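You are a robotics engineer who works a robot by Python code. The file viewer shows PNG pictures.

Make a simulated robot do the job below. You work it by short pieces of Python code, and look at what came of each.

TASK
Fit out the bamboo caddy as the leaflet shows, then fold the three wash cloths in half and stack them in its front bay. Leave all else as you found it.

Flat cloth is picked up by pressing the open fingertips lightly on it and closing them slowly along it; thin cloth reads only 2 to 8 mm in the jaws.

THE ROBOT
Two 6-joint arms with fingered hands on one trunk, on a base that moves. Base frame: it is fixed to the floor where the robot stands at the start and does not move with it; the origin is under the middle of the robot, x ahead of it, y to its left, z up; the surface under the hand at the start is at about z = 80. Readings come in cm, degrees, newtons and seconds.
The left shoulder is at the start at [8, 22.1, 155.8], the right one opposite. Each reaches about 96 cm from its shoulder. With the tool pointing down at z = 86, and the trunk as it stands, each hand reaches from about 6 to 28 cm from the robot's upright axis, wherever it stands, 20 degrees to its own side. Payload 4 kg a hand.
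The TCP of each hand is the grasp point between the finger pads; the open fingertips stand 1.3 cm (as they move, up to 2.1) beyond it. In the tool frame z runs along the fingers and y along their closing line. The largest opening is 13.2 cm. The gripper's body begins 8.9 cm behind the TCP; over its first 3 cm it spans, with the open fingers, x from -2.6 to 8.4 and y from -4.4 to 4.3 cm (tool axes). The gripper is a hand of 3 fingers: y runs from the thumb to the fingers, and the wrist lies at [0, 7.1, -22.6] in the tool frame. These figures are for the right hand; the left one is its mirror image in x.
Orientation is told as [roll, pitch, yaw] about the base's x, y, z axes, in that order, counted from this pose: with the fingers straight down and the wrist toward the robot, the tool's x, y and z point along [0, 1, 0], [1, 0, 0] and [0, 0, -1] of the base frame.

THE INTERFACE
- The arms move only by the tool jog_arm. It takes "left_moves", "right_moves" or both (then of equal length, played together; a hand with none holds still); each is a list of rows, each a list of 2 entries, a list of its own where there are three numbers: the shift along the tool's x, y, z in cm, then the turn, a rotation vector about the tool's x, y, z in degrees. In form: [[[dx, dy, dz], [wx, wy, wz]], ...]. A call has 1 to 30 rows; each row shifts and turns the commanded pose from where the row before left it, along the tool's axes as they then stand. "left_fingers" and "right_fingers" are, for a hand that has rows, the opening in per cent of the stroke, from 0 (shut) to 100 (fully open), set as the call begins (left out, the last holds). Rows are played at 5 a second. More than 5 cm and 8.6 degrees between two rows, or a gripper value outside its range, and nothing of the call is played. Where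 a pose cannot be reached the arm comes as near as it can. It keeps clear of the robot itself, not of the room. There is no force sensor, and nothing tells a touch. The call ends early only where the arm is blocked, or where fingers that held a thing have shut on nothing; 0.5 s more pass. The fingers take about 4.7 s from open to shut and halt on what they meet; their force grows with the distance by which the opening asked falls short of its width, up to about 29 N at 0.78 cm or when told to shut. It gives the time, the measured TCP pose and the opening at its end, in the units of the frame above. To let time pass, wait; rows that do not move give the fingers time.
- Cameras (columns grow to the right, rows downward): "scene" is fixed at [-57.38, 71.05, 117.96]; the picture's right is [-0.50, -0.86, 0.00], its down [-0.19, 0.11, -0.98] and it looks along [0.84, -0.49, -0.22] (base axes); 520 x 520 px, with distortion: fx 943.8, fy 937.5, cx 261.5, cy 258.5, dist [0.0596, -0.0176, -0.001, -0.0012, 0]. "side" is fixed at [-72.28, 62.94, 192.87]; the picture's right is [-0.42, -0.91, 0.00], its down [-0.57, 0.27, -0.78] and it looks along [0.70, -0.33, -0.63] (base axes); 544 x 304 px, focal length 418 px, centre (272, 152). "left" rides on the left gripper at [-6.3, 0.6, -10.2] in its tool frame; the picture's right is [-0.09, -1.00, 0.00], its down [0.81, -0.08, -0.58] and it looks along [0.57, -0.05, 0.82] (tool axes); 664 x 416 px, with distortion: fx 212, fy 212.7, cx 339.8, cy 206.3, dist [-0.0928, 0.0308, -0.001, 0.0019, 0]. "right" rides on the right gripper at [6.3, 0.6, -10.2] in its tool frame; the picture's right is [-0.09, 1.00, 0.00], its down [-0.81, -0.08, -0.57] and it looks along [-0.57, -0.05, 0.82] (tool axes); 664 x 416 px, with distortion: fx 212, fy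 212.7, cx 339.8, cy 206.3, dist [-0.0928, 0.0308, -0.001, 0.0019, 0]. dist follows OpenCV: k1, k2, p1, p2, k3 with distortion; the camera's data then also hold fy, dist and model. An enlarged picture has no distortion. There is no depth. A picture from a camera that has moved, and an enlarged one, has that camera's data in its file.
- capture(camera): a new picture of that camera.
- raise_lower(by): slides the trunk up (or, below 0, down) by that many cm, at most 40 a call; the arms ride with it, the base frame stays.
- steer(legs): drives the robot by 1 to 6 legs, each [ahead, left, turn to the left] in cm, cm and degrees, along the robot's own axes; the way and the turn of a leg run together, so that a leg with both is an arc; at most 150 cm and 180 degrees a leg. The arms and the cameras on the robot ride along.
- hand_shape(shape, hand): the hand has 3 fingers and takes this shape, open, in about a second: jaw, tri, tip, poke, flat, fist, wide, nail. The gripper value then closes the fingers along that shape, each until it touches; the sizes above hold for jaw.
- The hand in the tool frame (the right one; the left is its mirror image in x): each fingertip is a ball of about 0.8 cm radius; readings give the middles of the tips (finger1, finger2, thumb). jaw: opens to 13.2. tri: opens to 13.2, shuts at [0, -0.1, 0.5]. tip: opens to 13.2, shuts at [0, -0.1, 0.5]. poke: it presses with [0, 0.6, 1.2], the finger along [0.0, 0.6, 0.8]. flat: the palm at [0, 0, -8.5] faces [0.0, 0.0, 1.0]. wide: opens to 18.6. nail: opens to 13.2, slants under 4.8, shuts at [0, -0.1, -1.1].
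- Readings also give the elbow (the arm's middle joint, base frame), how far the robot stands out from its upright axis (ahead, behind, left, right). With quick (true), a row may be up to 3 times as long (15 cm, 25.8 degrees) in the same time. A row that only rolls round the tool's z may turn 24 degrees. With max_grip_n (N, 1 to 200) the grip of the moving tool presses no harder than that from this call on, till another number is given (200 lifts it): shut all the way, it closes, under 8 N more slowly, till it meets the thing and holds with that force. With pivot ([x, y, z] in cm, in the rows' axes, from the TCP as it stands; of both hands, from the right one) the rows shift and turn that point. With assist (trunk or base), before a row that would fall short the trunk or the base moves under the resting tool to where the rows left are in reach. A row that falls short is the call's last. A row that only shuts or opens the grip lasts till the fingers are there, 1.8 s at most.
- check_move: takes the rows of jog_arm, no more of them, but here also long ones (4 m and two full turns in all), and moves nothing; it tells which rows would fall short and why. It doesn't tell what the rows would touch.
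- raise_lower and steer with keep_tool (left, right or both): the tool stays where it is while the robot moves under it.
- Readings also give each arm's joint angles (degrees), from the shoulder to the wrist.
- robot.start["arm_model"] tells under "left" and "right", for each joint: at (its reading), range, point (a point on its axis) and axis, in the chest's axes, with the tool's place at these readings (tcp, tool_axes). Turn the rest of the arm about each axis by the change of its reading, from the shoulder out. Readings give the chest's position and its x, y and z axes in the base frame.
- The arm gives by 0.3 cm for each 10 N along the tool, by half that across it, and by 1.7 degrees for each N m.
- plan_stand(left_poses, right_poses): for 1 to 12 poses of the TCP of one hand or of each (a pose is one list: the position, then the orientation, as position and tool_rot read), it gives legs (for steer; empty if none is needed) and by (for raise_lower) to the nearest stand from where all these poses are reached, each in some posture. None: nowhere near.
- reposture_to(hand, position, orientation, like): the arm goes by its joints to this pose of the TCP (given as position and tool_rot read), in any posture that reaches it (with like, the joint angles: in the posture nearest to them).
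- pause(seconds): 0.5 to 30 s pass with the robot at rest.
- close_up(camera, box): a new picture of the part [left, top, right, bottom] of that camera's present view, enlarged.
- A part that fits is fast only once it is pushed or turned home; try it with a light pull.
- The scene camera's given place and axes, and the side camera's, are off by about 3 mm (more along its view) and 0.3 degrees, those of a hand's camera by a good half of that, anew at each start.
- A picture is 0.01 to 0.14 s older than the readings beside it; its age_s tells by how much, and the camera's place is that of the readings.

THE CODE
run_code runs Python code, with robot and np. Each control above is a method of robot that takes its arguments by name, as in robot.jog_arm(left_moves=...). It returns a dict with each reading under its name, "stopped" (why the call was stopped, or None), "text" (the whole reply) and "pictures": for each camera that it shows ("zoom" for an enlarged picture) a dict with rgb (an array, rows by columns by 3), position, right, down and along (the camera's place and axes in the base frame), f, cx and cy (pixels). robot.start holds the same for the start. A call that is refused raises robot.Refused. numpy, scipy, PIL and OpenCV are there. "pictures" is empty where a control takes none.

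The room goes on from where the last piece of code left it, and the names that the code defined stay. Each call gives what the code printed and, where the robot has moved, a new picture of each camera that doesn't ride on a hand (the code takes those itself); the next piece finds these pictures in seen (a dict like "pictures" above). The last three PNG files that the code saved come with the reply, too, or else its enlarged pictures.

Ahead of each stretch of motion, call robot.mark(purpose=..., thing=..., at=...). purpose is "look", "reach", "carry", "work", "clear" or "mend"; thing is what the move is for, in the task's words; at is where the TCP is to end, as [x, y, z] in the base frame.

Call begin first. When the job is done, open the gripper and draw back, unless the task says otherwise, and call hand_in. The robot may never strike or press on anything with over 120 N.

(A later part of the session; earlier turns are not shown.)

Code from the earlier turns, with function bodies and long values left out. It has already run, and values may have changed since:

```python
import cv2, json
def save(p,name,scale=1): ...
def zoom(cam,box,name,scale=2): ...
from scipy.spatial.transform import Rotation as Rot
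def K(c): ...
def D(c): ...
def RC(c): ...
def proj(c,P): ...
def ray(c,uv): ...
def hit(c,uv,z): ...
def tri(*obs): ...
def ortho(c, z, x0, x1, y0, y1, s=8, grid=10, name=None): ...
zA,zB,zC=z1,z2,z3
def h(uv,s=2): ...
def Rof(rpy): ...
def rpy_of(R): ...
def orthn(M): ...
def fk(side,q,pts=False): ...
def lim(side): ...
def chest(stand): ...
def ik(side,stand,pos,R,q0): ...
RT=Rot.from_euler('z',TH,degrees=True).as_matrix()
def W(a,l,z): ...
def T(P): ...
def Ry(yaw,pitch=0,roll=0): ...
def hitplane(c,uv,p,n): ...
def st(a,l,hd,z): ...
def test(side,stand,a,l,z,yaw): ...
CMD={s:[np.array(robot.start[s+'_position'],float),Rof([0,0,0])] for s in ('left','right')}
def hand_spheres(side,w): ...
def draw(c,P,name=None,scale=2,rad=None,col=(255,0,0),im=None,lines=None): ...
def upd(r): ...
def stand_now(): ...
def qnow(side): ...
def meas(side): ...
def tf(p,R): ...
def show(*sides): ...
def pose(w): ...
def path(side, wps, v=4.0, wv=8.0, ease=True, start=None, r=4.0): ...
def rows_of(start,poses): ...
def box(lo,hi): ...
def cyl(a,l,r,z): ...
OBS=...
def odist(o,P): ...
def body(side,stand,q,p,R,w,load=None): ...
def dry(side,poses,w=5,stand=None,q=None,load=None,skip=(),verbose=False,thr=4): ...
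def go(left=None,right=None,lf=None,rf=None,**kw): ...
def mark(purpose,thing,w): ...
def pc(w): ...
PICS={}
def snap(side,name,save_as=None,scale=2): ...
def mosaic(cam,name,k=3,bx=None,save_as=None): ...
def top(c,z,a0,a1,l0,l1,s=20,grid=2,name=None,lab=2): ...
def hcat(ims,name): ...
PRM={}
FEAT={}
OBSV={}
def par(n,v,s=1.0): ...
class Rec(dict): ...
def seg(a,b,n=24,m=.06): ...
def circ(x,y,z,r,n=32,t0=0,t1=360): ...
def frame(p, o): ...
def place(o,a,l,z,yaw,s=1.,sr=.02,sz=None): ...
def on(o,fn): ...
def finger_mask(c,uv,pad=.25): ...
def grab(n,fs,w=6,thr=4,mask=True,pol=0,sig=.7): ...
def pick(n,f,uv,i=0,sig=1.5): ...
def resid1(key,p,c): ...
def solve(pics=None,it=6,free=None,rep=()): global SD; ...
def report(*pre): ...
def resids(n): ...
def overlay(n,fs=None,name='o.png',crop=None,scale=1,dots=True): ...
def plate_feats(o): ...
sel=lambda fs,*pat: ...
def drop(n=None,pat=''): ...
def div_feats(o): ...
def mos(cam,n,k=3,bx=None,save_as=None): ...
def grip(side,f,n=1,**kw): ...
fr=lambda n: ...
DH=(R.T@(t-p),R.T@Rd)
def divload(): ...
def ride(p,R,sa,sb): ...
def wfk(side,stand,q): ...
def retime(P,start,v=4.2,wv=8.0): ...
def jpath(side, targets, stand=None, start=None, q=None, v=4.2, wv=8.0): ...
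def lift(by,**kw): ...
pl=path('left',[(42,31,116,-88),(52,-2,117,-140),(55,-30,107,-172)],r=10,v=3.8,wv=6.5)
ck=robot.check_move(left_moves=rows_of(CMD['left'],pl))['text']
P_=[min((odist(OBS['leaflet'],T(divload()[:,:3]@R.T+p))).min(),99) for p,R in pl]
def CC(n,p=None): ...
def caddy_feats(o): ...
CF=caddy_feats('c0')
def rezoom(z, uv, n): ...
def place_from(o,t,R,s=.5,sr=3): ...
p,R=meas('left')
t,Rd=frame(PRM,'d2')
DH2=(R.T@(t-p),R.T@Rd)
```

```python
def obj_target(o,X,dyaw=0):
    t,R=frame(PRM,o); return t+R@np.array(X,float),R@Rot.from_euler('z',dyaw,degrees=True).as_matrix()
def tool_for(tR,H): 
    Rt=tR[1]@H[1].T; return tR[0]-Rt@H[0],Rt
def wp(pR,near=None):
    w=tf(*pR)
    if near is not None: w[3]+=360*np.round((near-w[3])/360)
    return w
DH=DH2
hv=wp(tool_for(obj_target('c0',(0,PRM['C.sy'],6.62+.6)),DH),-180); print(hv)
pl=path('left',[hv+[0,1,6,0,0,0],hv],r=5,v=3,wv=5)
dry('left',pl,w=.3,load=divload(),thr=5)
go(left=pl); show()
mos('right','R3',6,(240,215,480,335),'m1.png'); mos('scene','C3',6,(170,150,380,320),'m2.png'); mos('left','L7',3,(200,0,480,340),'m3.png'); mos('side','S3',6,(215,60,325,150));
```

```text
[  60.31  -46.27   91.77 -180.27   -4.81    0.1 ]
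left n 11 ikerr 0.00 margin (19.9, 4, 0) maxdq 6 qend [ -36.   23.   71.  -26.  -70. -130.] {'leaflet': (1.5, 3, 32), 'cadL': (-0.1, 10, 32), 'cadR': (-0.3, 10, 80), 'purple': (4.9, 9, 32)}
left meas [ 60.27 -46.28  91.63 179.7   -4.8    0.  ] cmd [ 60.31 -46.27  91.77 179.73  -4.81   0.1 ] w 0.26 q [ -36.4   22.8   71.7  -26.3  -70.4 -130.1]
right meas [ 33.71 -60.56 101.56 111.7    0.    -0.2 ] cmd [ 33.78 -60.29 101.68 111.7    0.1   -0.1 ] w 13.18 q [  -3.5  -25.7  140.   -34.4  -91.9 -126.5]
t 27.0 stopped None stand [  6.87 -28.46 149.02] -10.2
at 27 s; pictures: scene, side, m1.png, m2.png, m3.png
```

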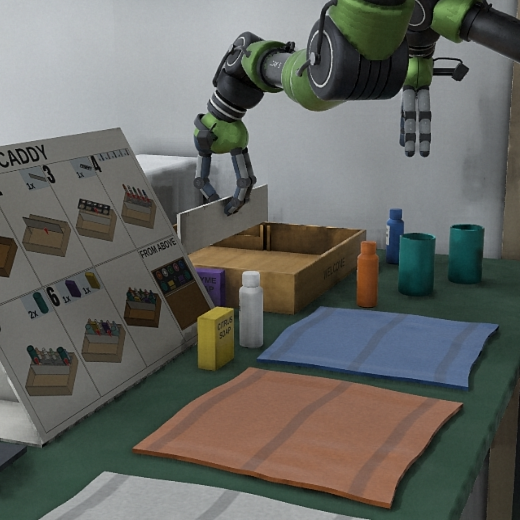

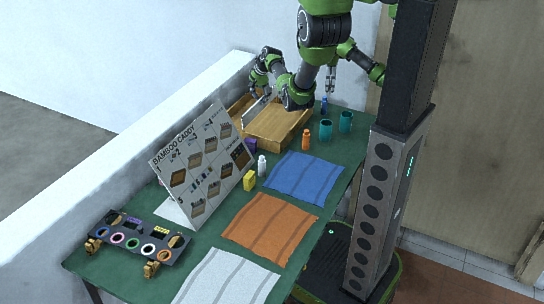

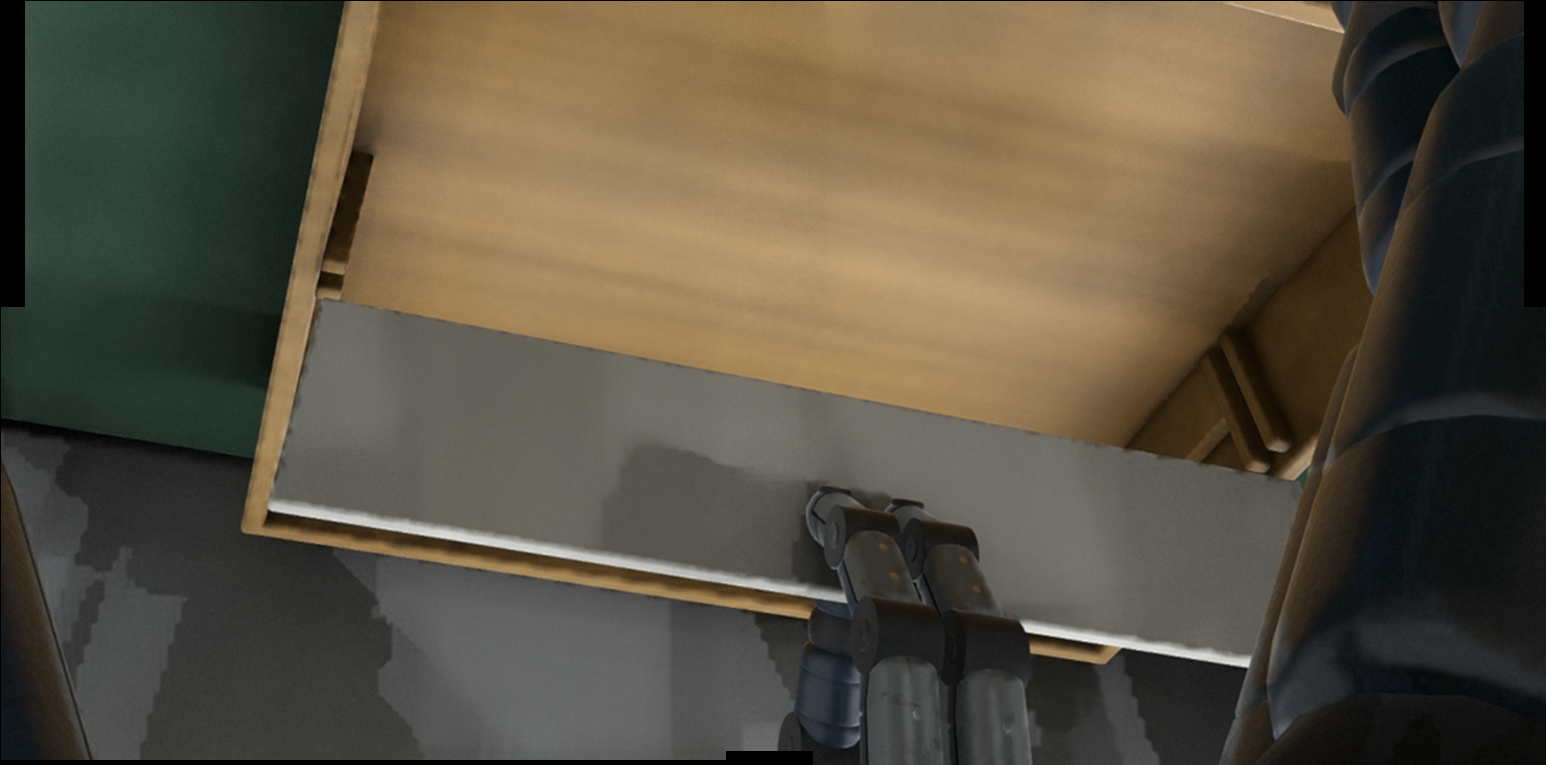

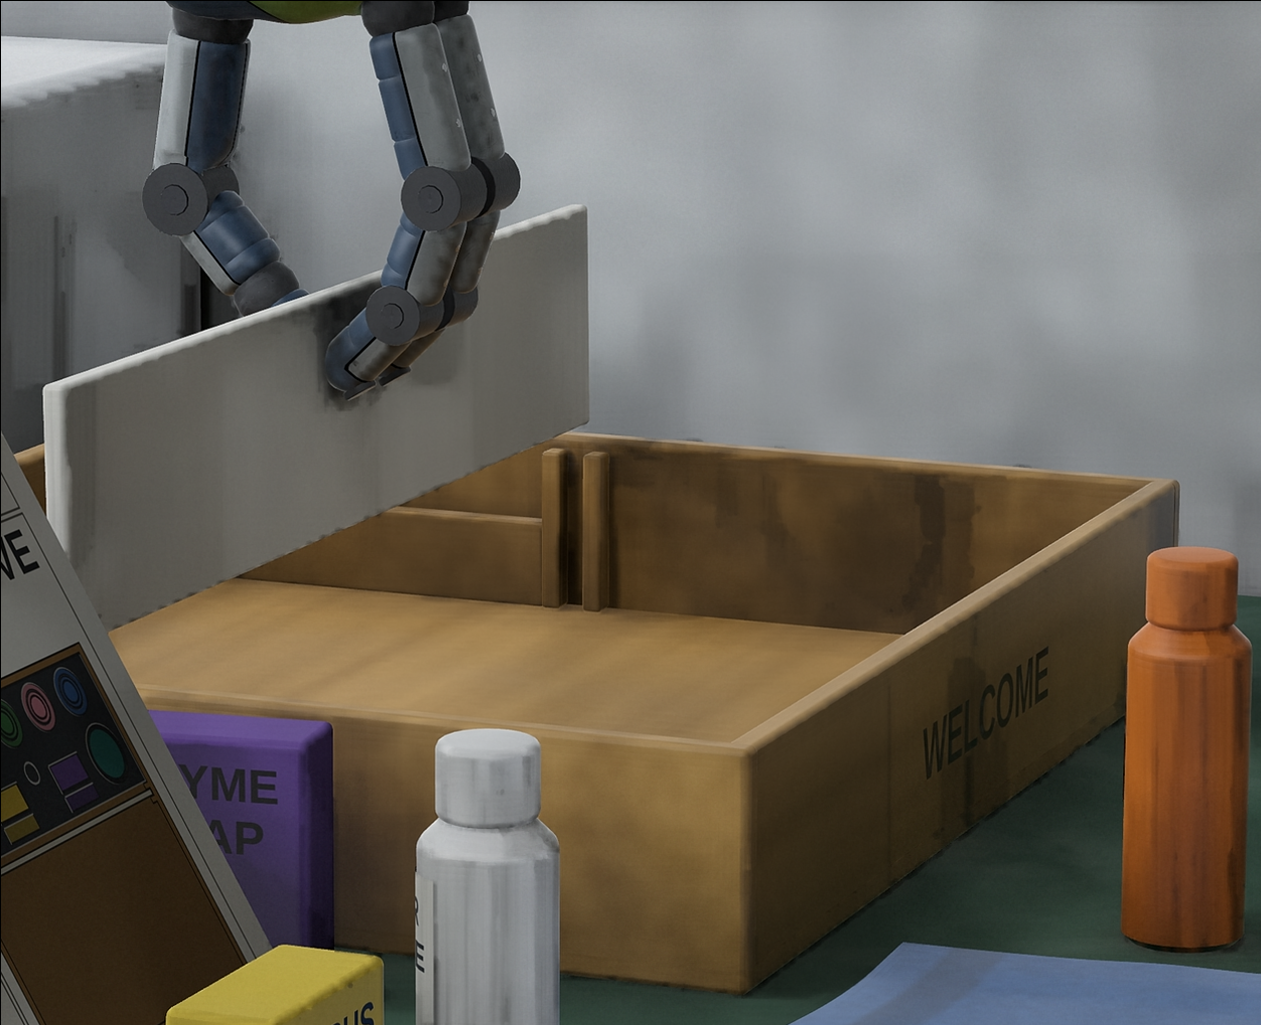

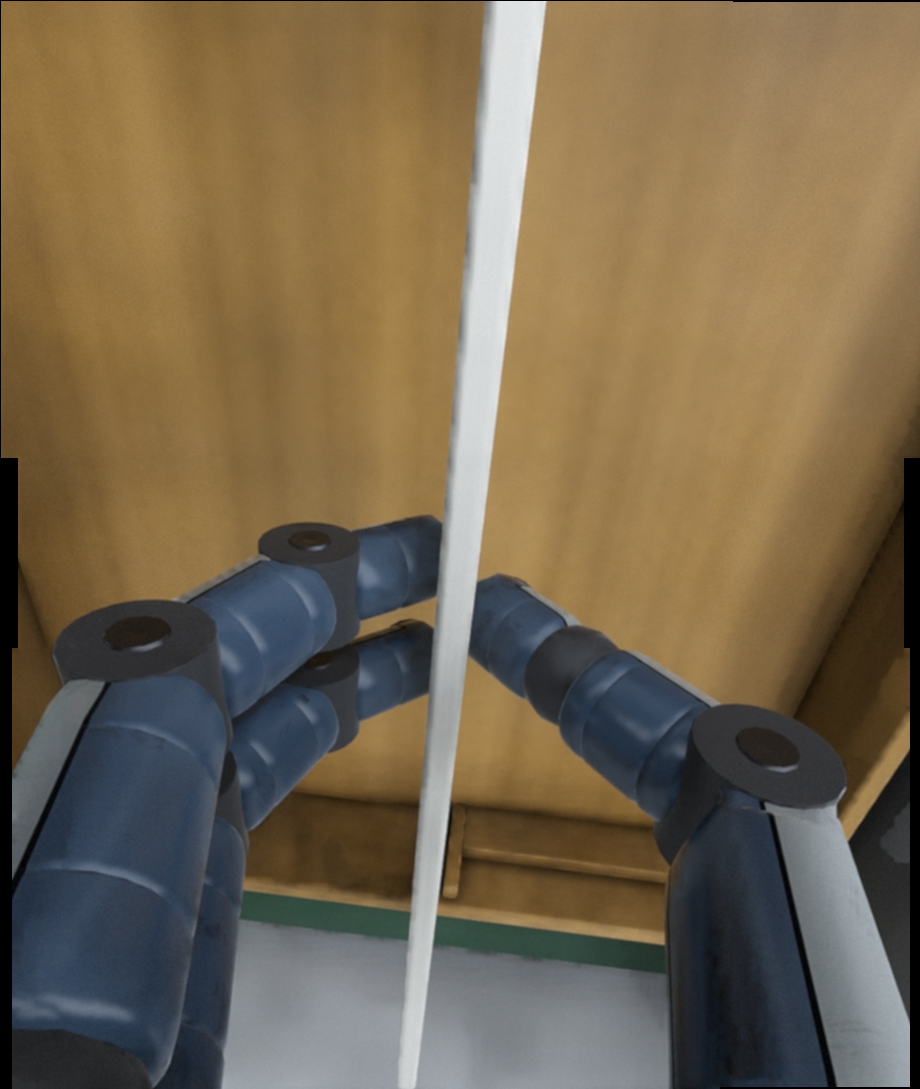

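```python
def redge(o,fa,fb,fo,r,n=40,m=.04):
    # silhouette of a bevelled edge: axis a-b (object frame), pushed out by r toward side fo
    def f(p,c):
        t,R=frame(p,o); X=seg(fa(p),fb(p),n,m)@R.T+t; e=X[-1]-X[0]; nn=np.cross(e,X-c['position']); nn/=np.linalg.norm(nn,axis=1)[:,None]
        sg=np.sign(nn@(R@np.array(fo,float)))[:,None]; return X+r*nn*sg
    return f
def div_feats(o,r=.13):
    out=[]
    for s,sn in ((-1,'f'),(1,'b')):
        y=lambda p,s=s:s*(p['D.t']/2-r); x=lambda p:p['D.L']/2-r; zb=lambda p:-p['D.h']+r
        FEAT[o+'_top'+sn]=redge(o,lambda p,y=y:(-x(p),y(p),-r),lambda p,y=y:(x(p),y(p),-r),(0,s,1),r,60,.02)
        FEAT[o+'_bot'+sn]=redge(o,lambda p,y=y:(-x(p),y(p),zb(p)),lambda p,y=y:(x(p),y(p),zb(p)),(0,s,-1),r,60,.02)
        out+=[o+'_top'+sn,o+'_bot'+sn]
        for t,tn in ((-1,'L'),(1,'R')):
            FEAT[o+'_end'+tn+sn]=redge(o,lambda p,y=y,t=t:(t*x(p),y(p),0),lambda p,y=y,t=t:(t*x(p),y(p),-p['D.h']),(t,s,0),r,16,.08); out.append(o+'_end'+tn+sn)
    return out
for o in ('d0','d1','d2'): div_feats(o)
p,R=meas('left'); place_from('d3',p+R@DH[0],R@DH[1]); DF3=div_feats('d3')
def keep(n,f,cond):
    if (n,f) in OBSV:
        o,s=OBSV[n,f]; o=o[[bool(cond(x[1],x[2])) for x in o]]
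        if len(o)>=3: OBSV[n,f]=(o,s)
        else: del OBSV[n,f]
pick('R3','c0_crRF',(333,267),sig=2);pick('R3','c0_coBR',(241,532),sig=3);pick('R3','c0_crLF',(1280,446),sig=2.5);pick('R3','c0_crLB',(1260,467),sig=2.5)
pick('C3','c0_crRB',(554,450),sig=2);pick('C3','c0_crRF',(596,453),sig=2)
solve(it=3)
for w in (7,4):
    grab('R3',['c0_oR','c0_oB','c0_iR','d3_botf','d3_topb','d3_endRf'],w=w,thr=1.5,sig=1.5,mask=False)
    keep('R3','c0_iR',lambda u,v:v<140); keep('R3','c0_oB',lambda u,v:u<800 or 1035<u<1100); keep('R3','d3_topb',lambda u,v:u<800 or 1040<u<1240); keep('R3','d3_botf',lambda u,v:u<1290)
    grab('C3',['c0_oR','c0_oF','c0_bF','c0_fR','d3_topb','d3_botf','d3_endRf','d3_endLb'],w=w,thr=1.5,sig=1.5)
    keep('C3','c0_oR',lambda u,v:u>600); keep('C3','c0_fR',lambda u,v:250<u<890); keep('C3','d3_topb',lambda u,v:u<240 or 315<u<375 or u>505); keep('C3','d3_botf',lambda u,v:u>115); keep('C3','d3_endLb',lambda u,v:v<510);keep('C3','c0_bF',lambda u,v:u<1115)
    grab('L7',['d3_topf','d3_topb'],w=w*.6,mask=False,sig=1); grab('L7',['c0_oR','c0_fR'],w=w*.6,thr=1.5,sig=1); pick('L7','c0_crRB',(451,894),sig=1.5)
    keep('C2','d2_topb',lambda u,v:u<250 or 340<u<430)
    solve()
report('c0','C','d3','D','left','right')
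for n in ('R3','C3','L7'): resids(n)
def rel(o,o2,X):
    t,R=frame(PRM,o); t2,R2=frame(PRM,o2); return (np.array(X,float)@R.T+t-t2)@R2
L_,h_=PRM['D.L']/2,PRM['D.h']
print(rel('d3','c0',[(-L_,0,-h_),(L_,0,-h_),(-L_,0,0),(L_,0,0)]),'inner half',PRM['C.W']/2-PRM['C.t'],'sy',PRM['C.sy'])
overlay('R3',[k[1] for k in OBSV if k[0]=='R3']+['c0_ribRF','c0_ribRB','c0_iL','d3_endLb','d3_endLf'],'o1.png'); overlay('C3',None,'o2.png'); overlay('S3',DF3+['c0_oL','c0_iL','c0_ribLF','c0_ribLB','c0_oF'],'o3.png',scale=2)
```

```text
c0 a=58.20(0.08) l=-46.33(0.08) z=86.11(0.12) yaw=-0.16(0.08) rx=0.00(0.02) ry=0.01(0.02)
C W=35.26(0.08) D=32.64(0.08) t=0.74(0.01) h=5.94(0.03) fl=0.63(0.03) sy=1.97(0.04) gap=0.92(0.35) rt=0.42(0.35) rp=0.88(0.07) rz=0.34(0.03) lz=2.50(0.11) lp=0.35(0.49)
d3 a=60.16(0.08) l=-46.08(0.10) z=93.27(0.12) yaw=-0.25(0.10) rx=-1.02(0.43) ry=0.20(0.09)
D L=33.79(0.07) t=0.57(0.01) h=6.56(0.03)
left 0=0.05(0.07) 1=-0.02(0.09) 2=-0.08(0.10) 3=0.04(0.06) 4=-0.16(0.08) 5=0.15(0.08)
right 0=0.08(0.11) 1=0.01(0.11) 2=0.01(0.11) 3=-0.00(0.09) 4=0.12(0.09) 5=-0.09(0.09)
R3 c0_crRF:2,-0.0/0.3 c0_coBR:2,-1.0/1.0 c0_crLF:2,-0.2/0.3 c0_crLB:2,-0.6/1.0 c0_oR:37,-0.2/0.2 c0_oB:33,-0.2/0.2 d3_botf:60,0.1/0.2 d3_topb:38,0.1/0.1 d3_endRf:15,0.1/1.6
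C3 c0_crRB:2,-0.5/0.5 c0_crRF:2,-0.8/0.8 c0_oR:26,3.3/3.3 c0_oF:47,0.9/0.9 c0_bF:40,-0.6/0.6 c0_fR:24,-0.2/0.2 d3_topb:34,0.1/0.2 d3_botf:56,-0.6/0.6 d3_endRf:16,-0.1/0.1 d3_endLb:8,-0.0/0.1
L7 d3_topf:40,-0.6/0.6 d3_topb:42,0.4/0.4 c0_oR:18,-0.1/0.1 c0_fR:16,0.7/0.9 c0_crRB:2,-1.2/1.2
[[-17.18   1.87   0.66]
 [ 16.61   1.81   0.55]
 [-17.16   1.98   7.22]
 [ 16.64   1.93   7.11]] inner half 16.891574460191766 sy 1.9713650963299993
at 27 s; pictures: o1.png, o2.png, o3.png
```

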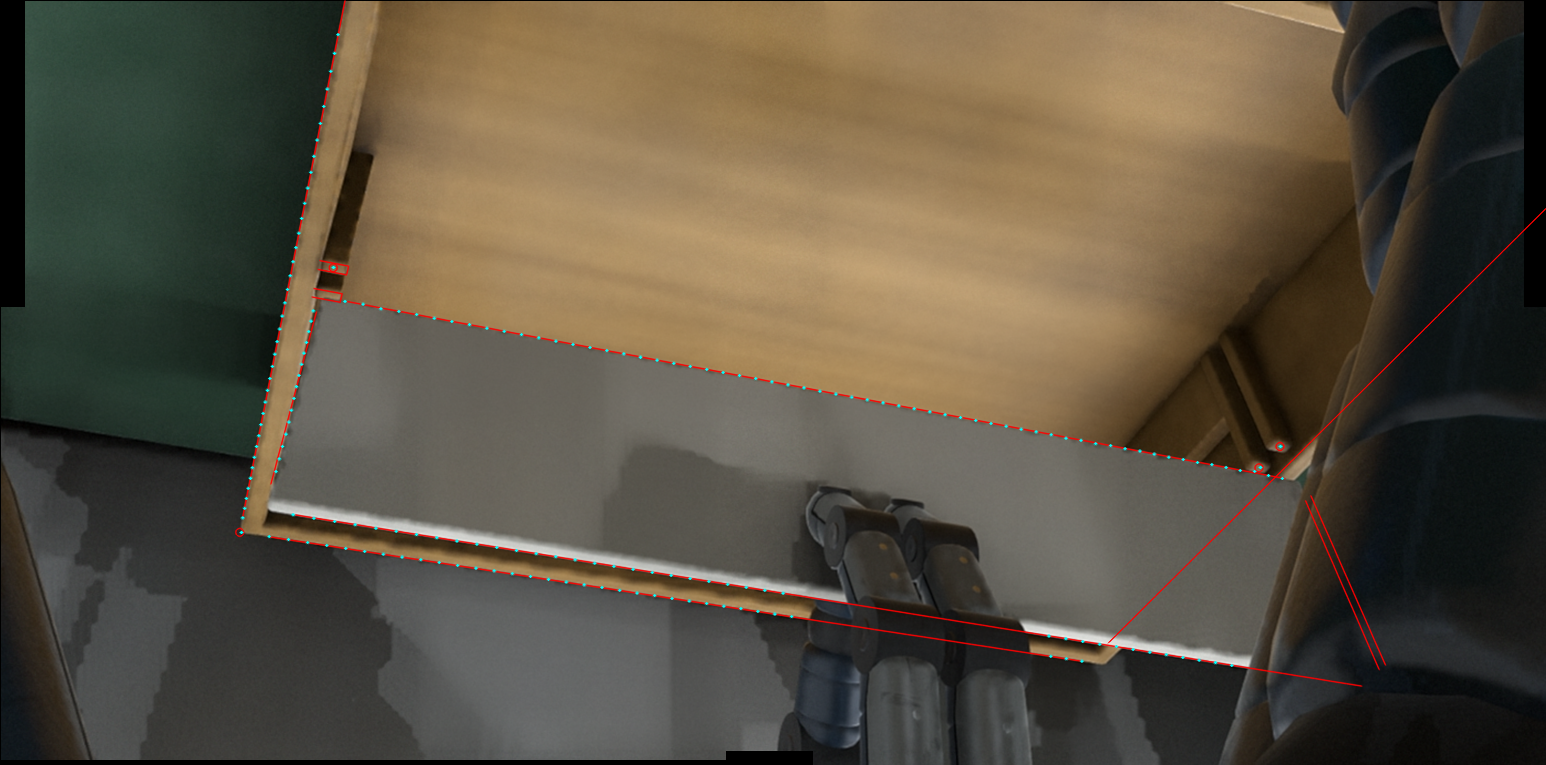

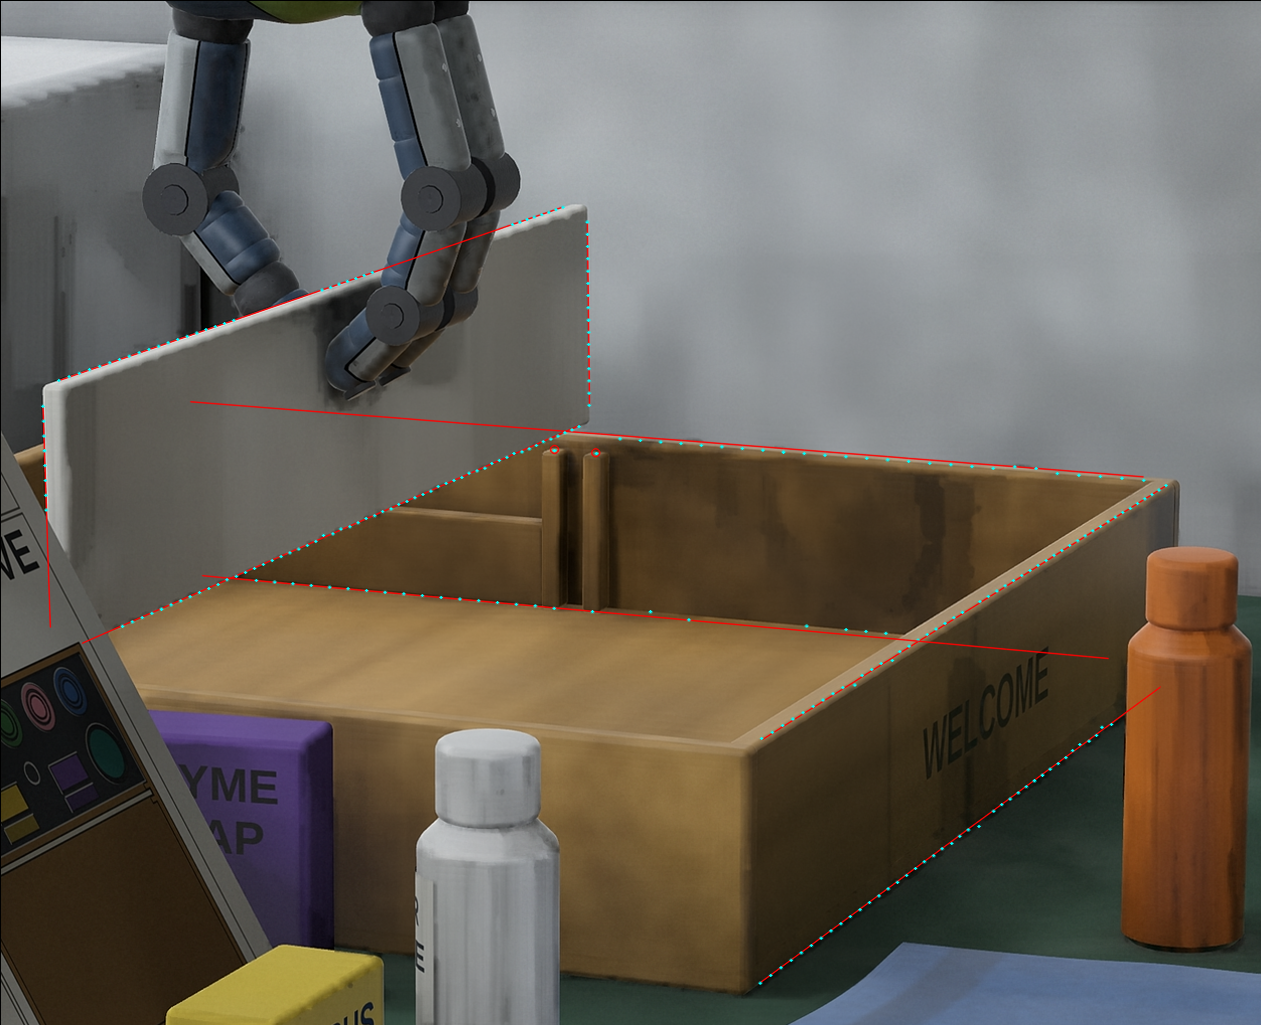

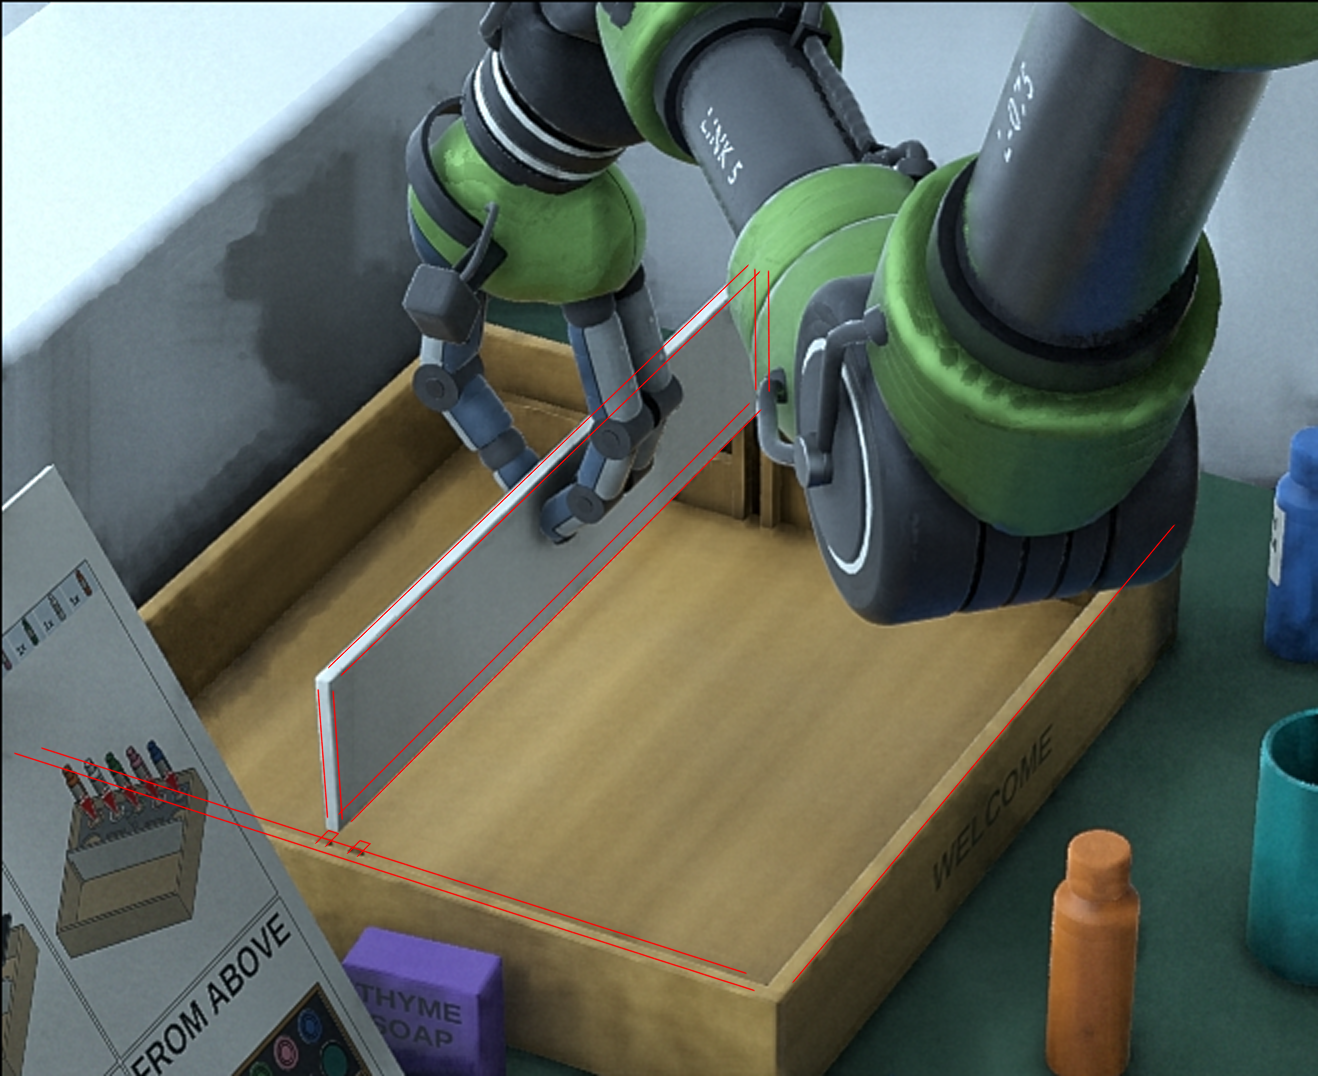

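```python
fs=['d3_botf','d3_endLb','d3_endLf','d3_endRf','c0_ribLF','c0_ribLB','c0_ribRF','c0_ribRB','c0_iL','c0_oL','c0_iR']
def crop(n,bx,s=6,gain=1.):
    im=PICS[n]['rgb'][bx[1]:bx[3],bx[0]:bx[2]]; return (cv2.resize(im,None,fx=s,fy=s,interpolation=cv2.INTER_CUBIC)*gain).clip(0,255).astype('uint8')
hcat([crop('R3',(1230,400,1350,520),6,1.6),overlay('R3',fs,None,(1230,400,1350,520),6,dots=False)],'o1.png')
hcat([crop('R3',(270,230,390,350),6,1.3),overlay('R3',fs,None,(270,230,390,350),6,dots=False)],'o2.png')
hcat([crop('S3',(130,380,210,450),9,1.3),overlay('S3',fs+['d3_botb'],None,(130,380,210,450),9,dots=False)],'o3.png')
```

```text
at 27 s; pictures: o1.png, o2.png, o3.png
```

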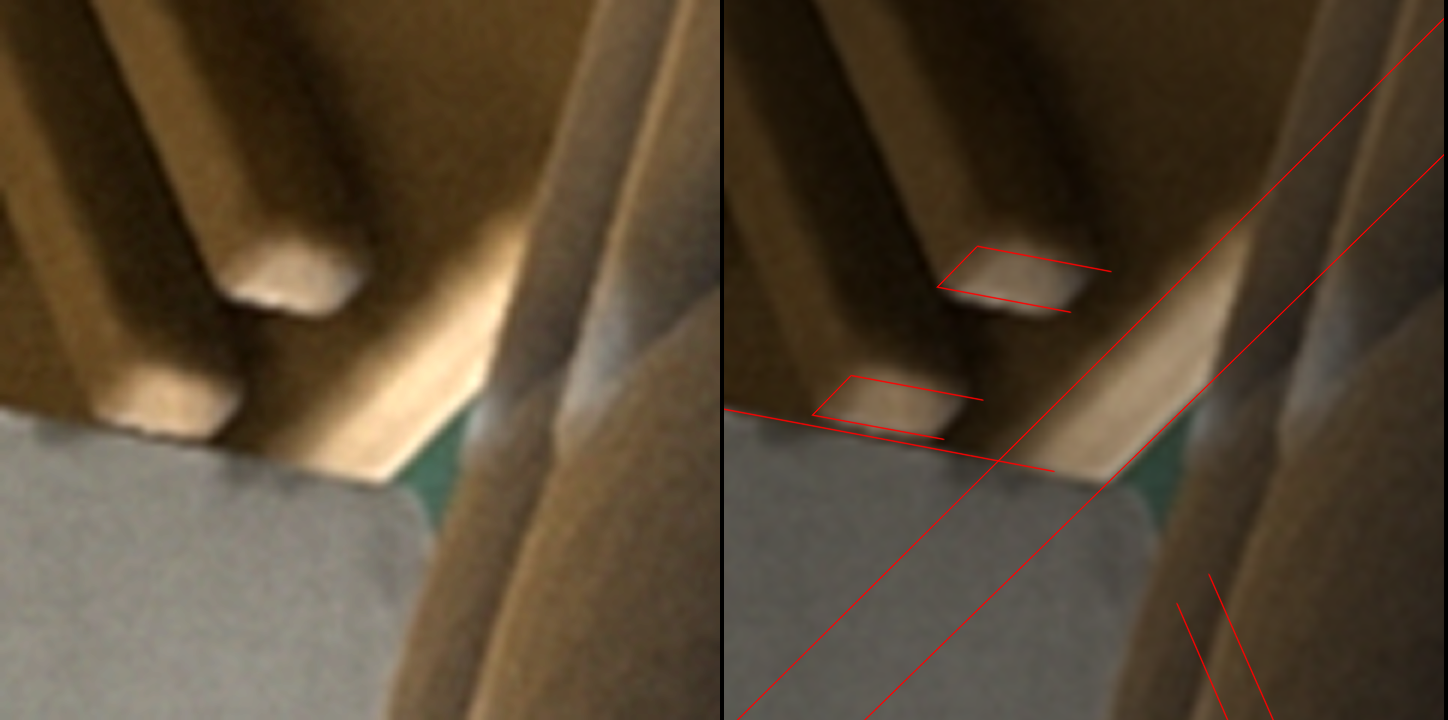

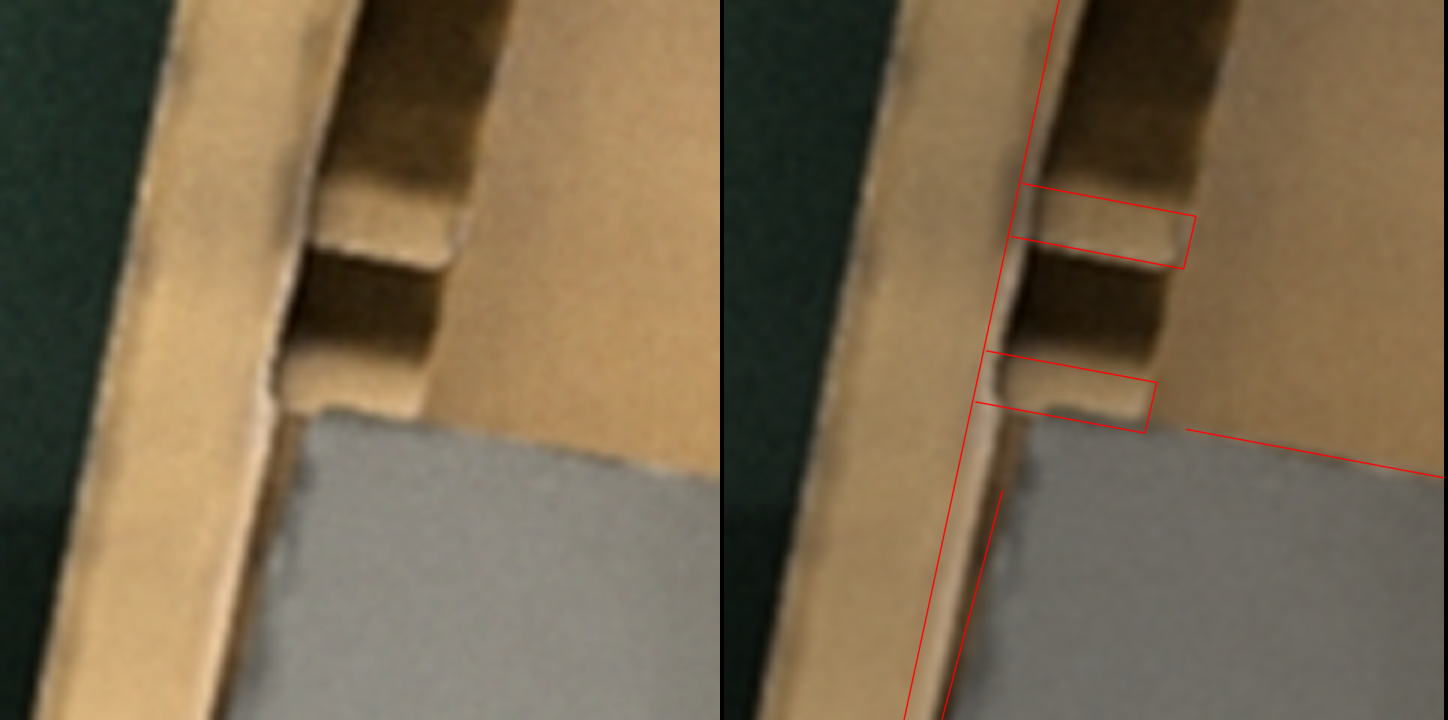

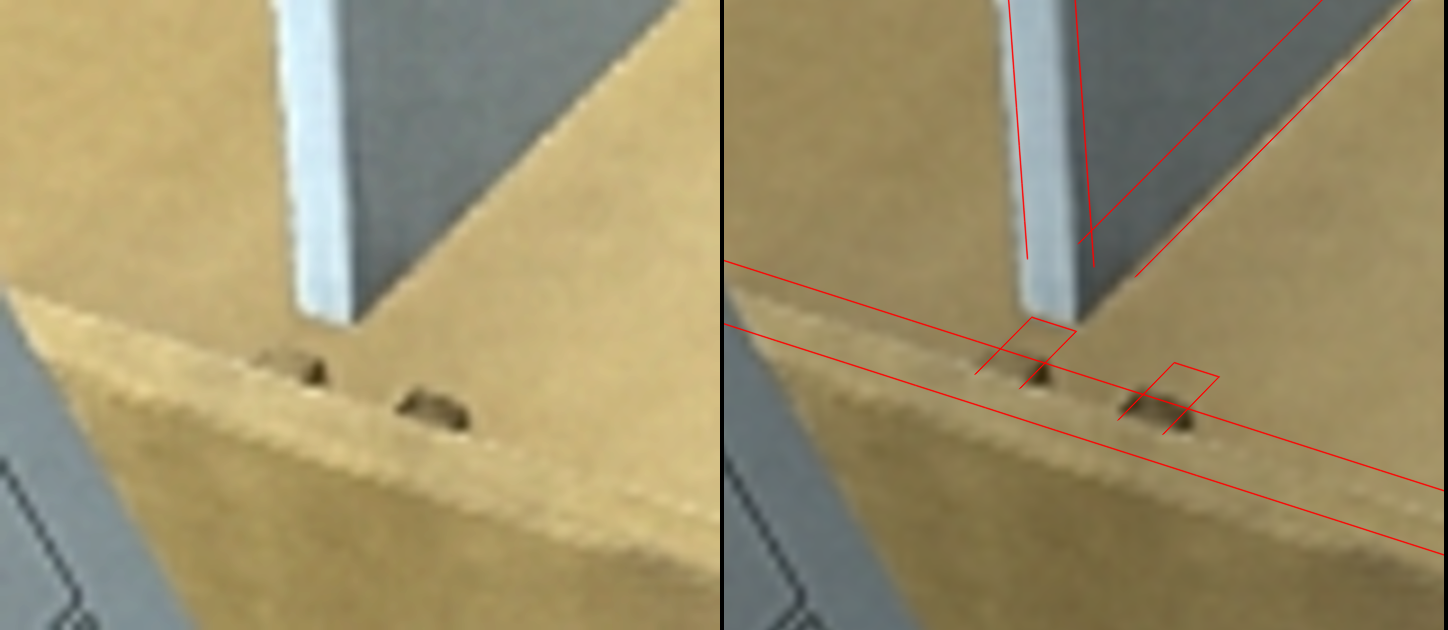

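```python
t,Rd=frame(PRM,'d3'); t=t+Rd@np.array([.07,0,0]); p,R=CMD['left']; DHc=(R.T@(t-p),R.T@Rd)
tc,Rc_=frame(PRM,'c0')
def div_pose(xb,zb,tilt,dy=0):
    # bottom centre of the divider at (xb, sy, zb) in the caddy frame; tilt>0: right end lower
    Rd=Rc_@Rot.from_euler('y',tilt,degrees=True).as_matrix()
    return tool_for((tc+Rc_@np.array([xb,PRM['C.sy']+dy,zb])+Rd@np.array([0,0,PRM['D.h']]),Rd),DHc)
print(tf(*CMD['left']),tf(*div_pose(-.21,.45,.6)),tf(*div_pose(-.2,-.2,1.3)))
go(left=[div_pose(-.2,.45,.6),div_pose(-.2,.15,1.2),div_pose(-.2,-.2,1.3)]); show('left')
mos('right','R4',6,(240,215,480,335)); mos('scene','C4',6,(170,150,380,320),'m2.png')
hcat([crop('R4',(270,220,390,340),6,1.3),crop('R4',(1210,390,1330,510),6,1.6)],'o1.png')
```

```text
[ 60.31 -46.27  91.77 179.73  -4.81   0.1 ] [ 60.36 -46.31  91.62 179.85  -3.78  -0.31] [ 60.36 -46.38  90.96 179.89  -3.78  -1.01]
left meas [ 60.36 -46.36  90.88 179.8   -3.7   -1.1 ] cmd [ 60.36 -46.38  90.96 179.89  -3.78  -1.01] w 0.26 q [ -37.1   23.1   69.8  -28.3  -69.3 -128.8]
t 28.0 stopped None stand [  6.86 -28.47 149.02] -10.2
at 28 s; pictures: scene, side, m2.png, o1.png
```

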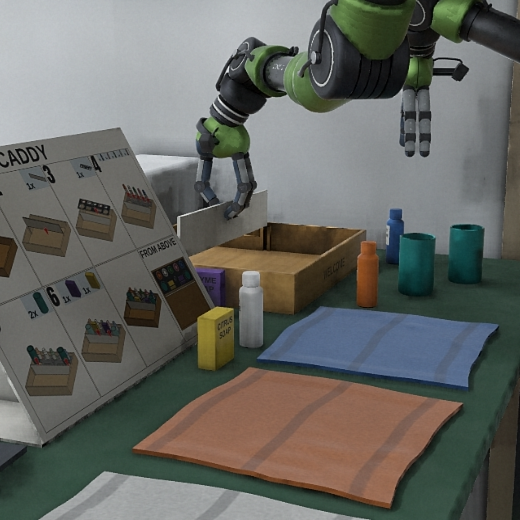

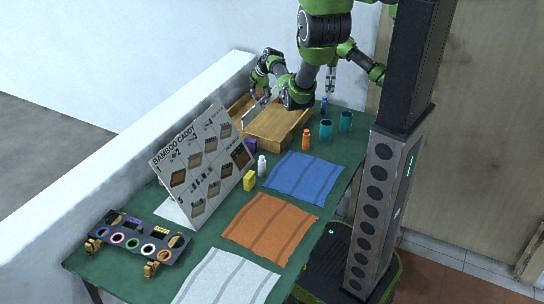

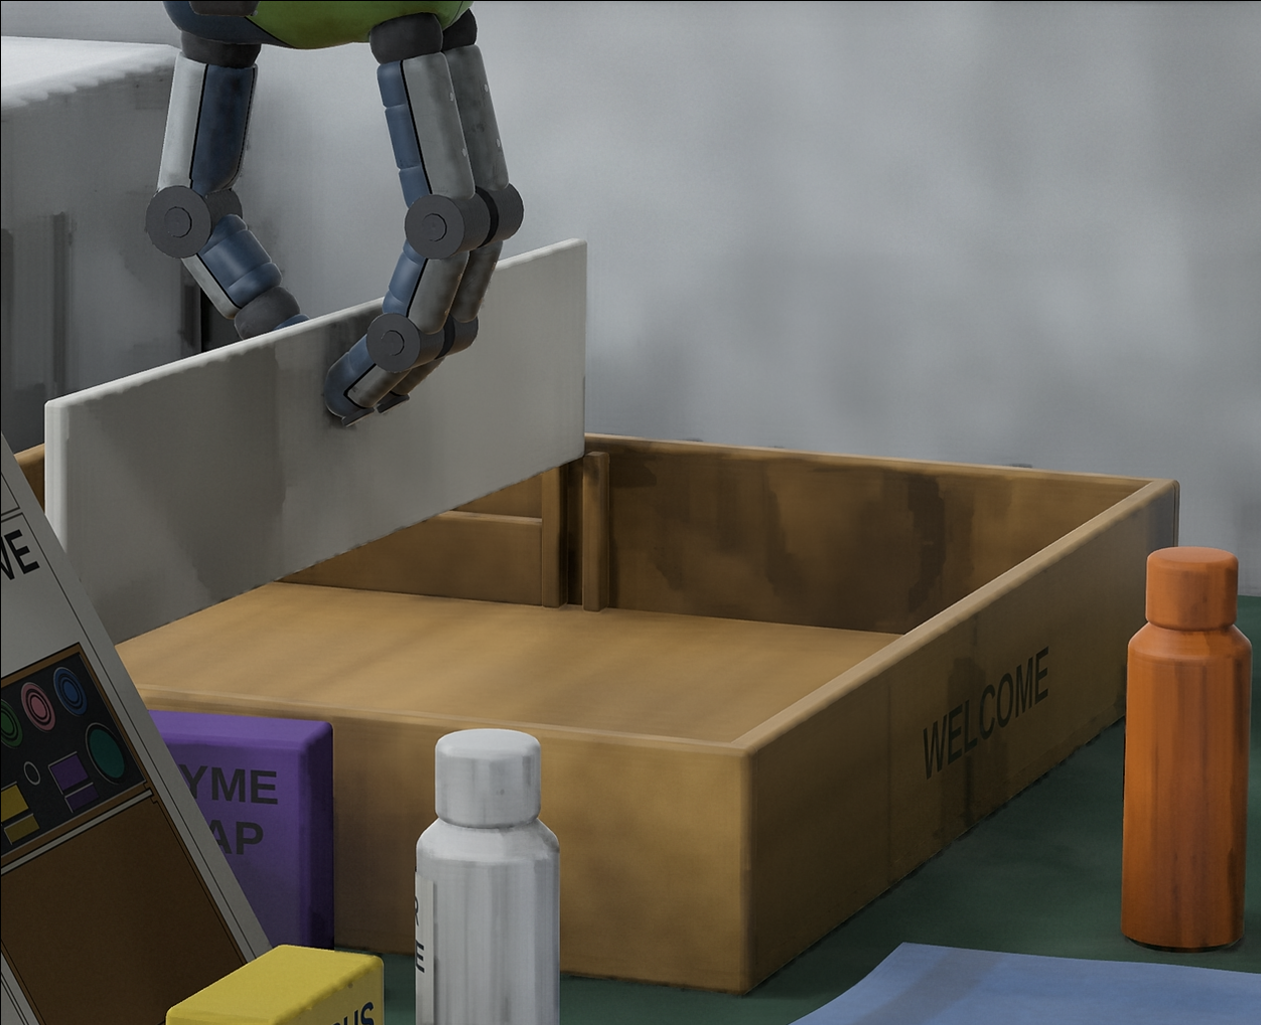

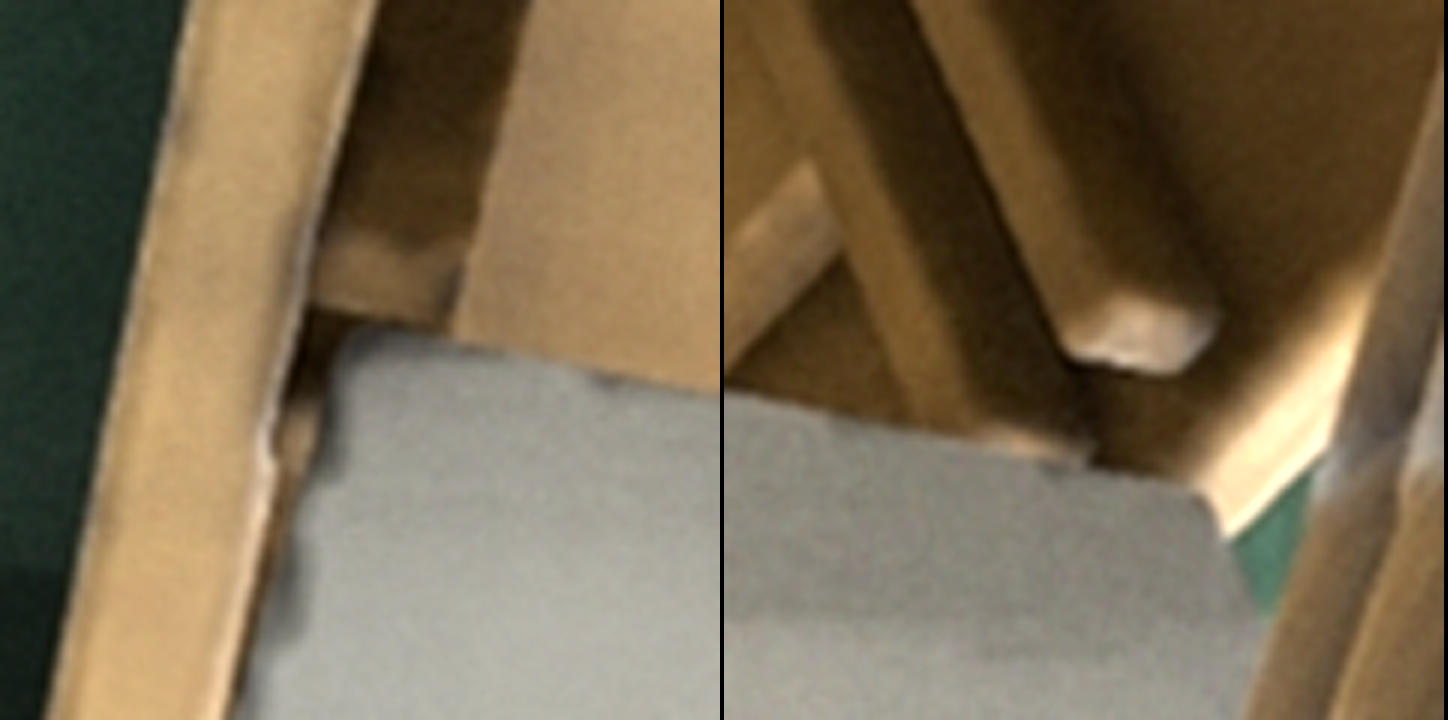

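```python
go(left=[div_pose(-.07,-.22,1.3),div_pose(-.06,-.45,.9),div_pose(-.06,-.8,.4),div_pose(-.07,-1.3,0)]); show('left')
mos('right','R5',6,(240,200,480,320),'m1.png'); mos('side','S4',6,(215,60,305,130)); save(PICS['S4'],'m2.png',2)
```

```text
left meas [ 60.31 -46.36  89.7  179.7   -3.9   -0.1 ] cmd [ 60.36 -46.4   89.87 179.81  -3.78   0.3 ] w 0.26 q [ -36.7   22.7   68.4  -27.8  -67.1 -127.9]
t 29.3 stopped None stand [  6.86 -28.47 149.02] -10.2
at 29 s; pictures: scene, side, m1.png, m2.png
```

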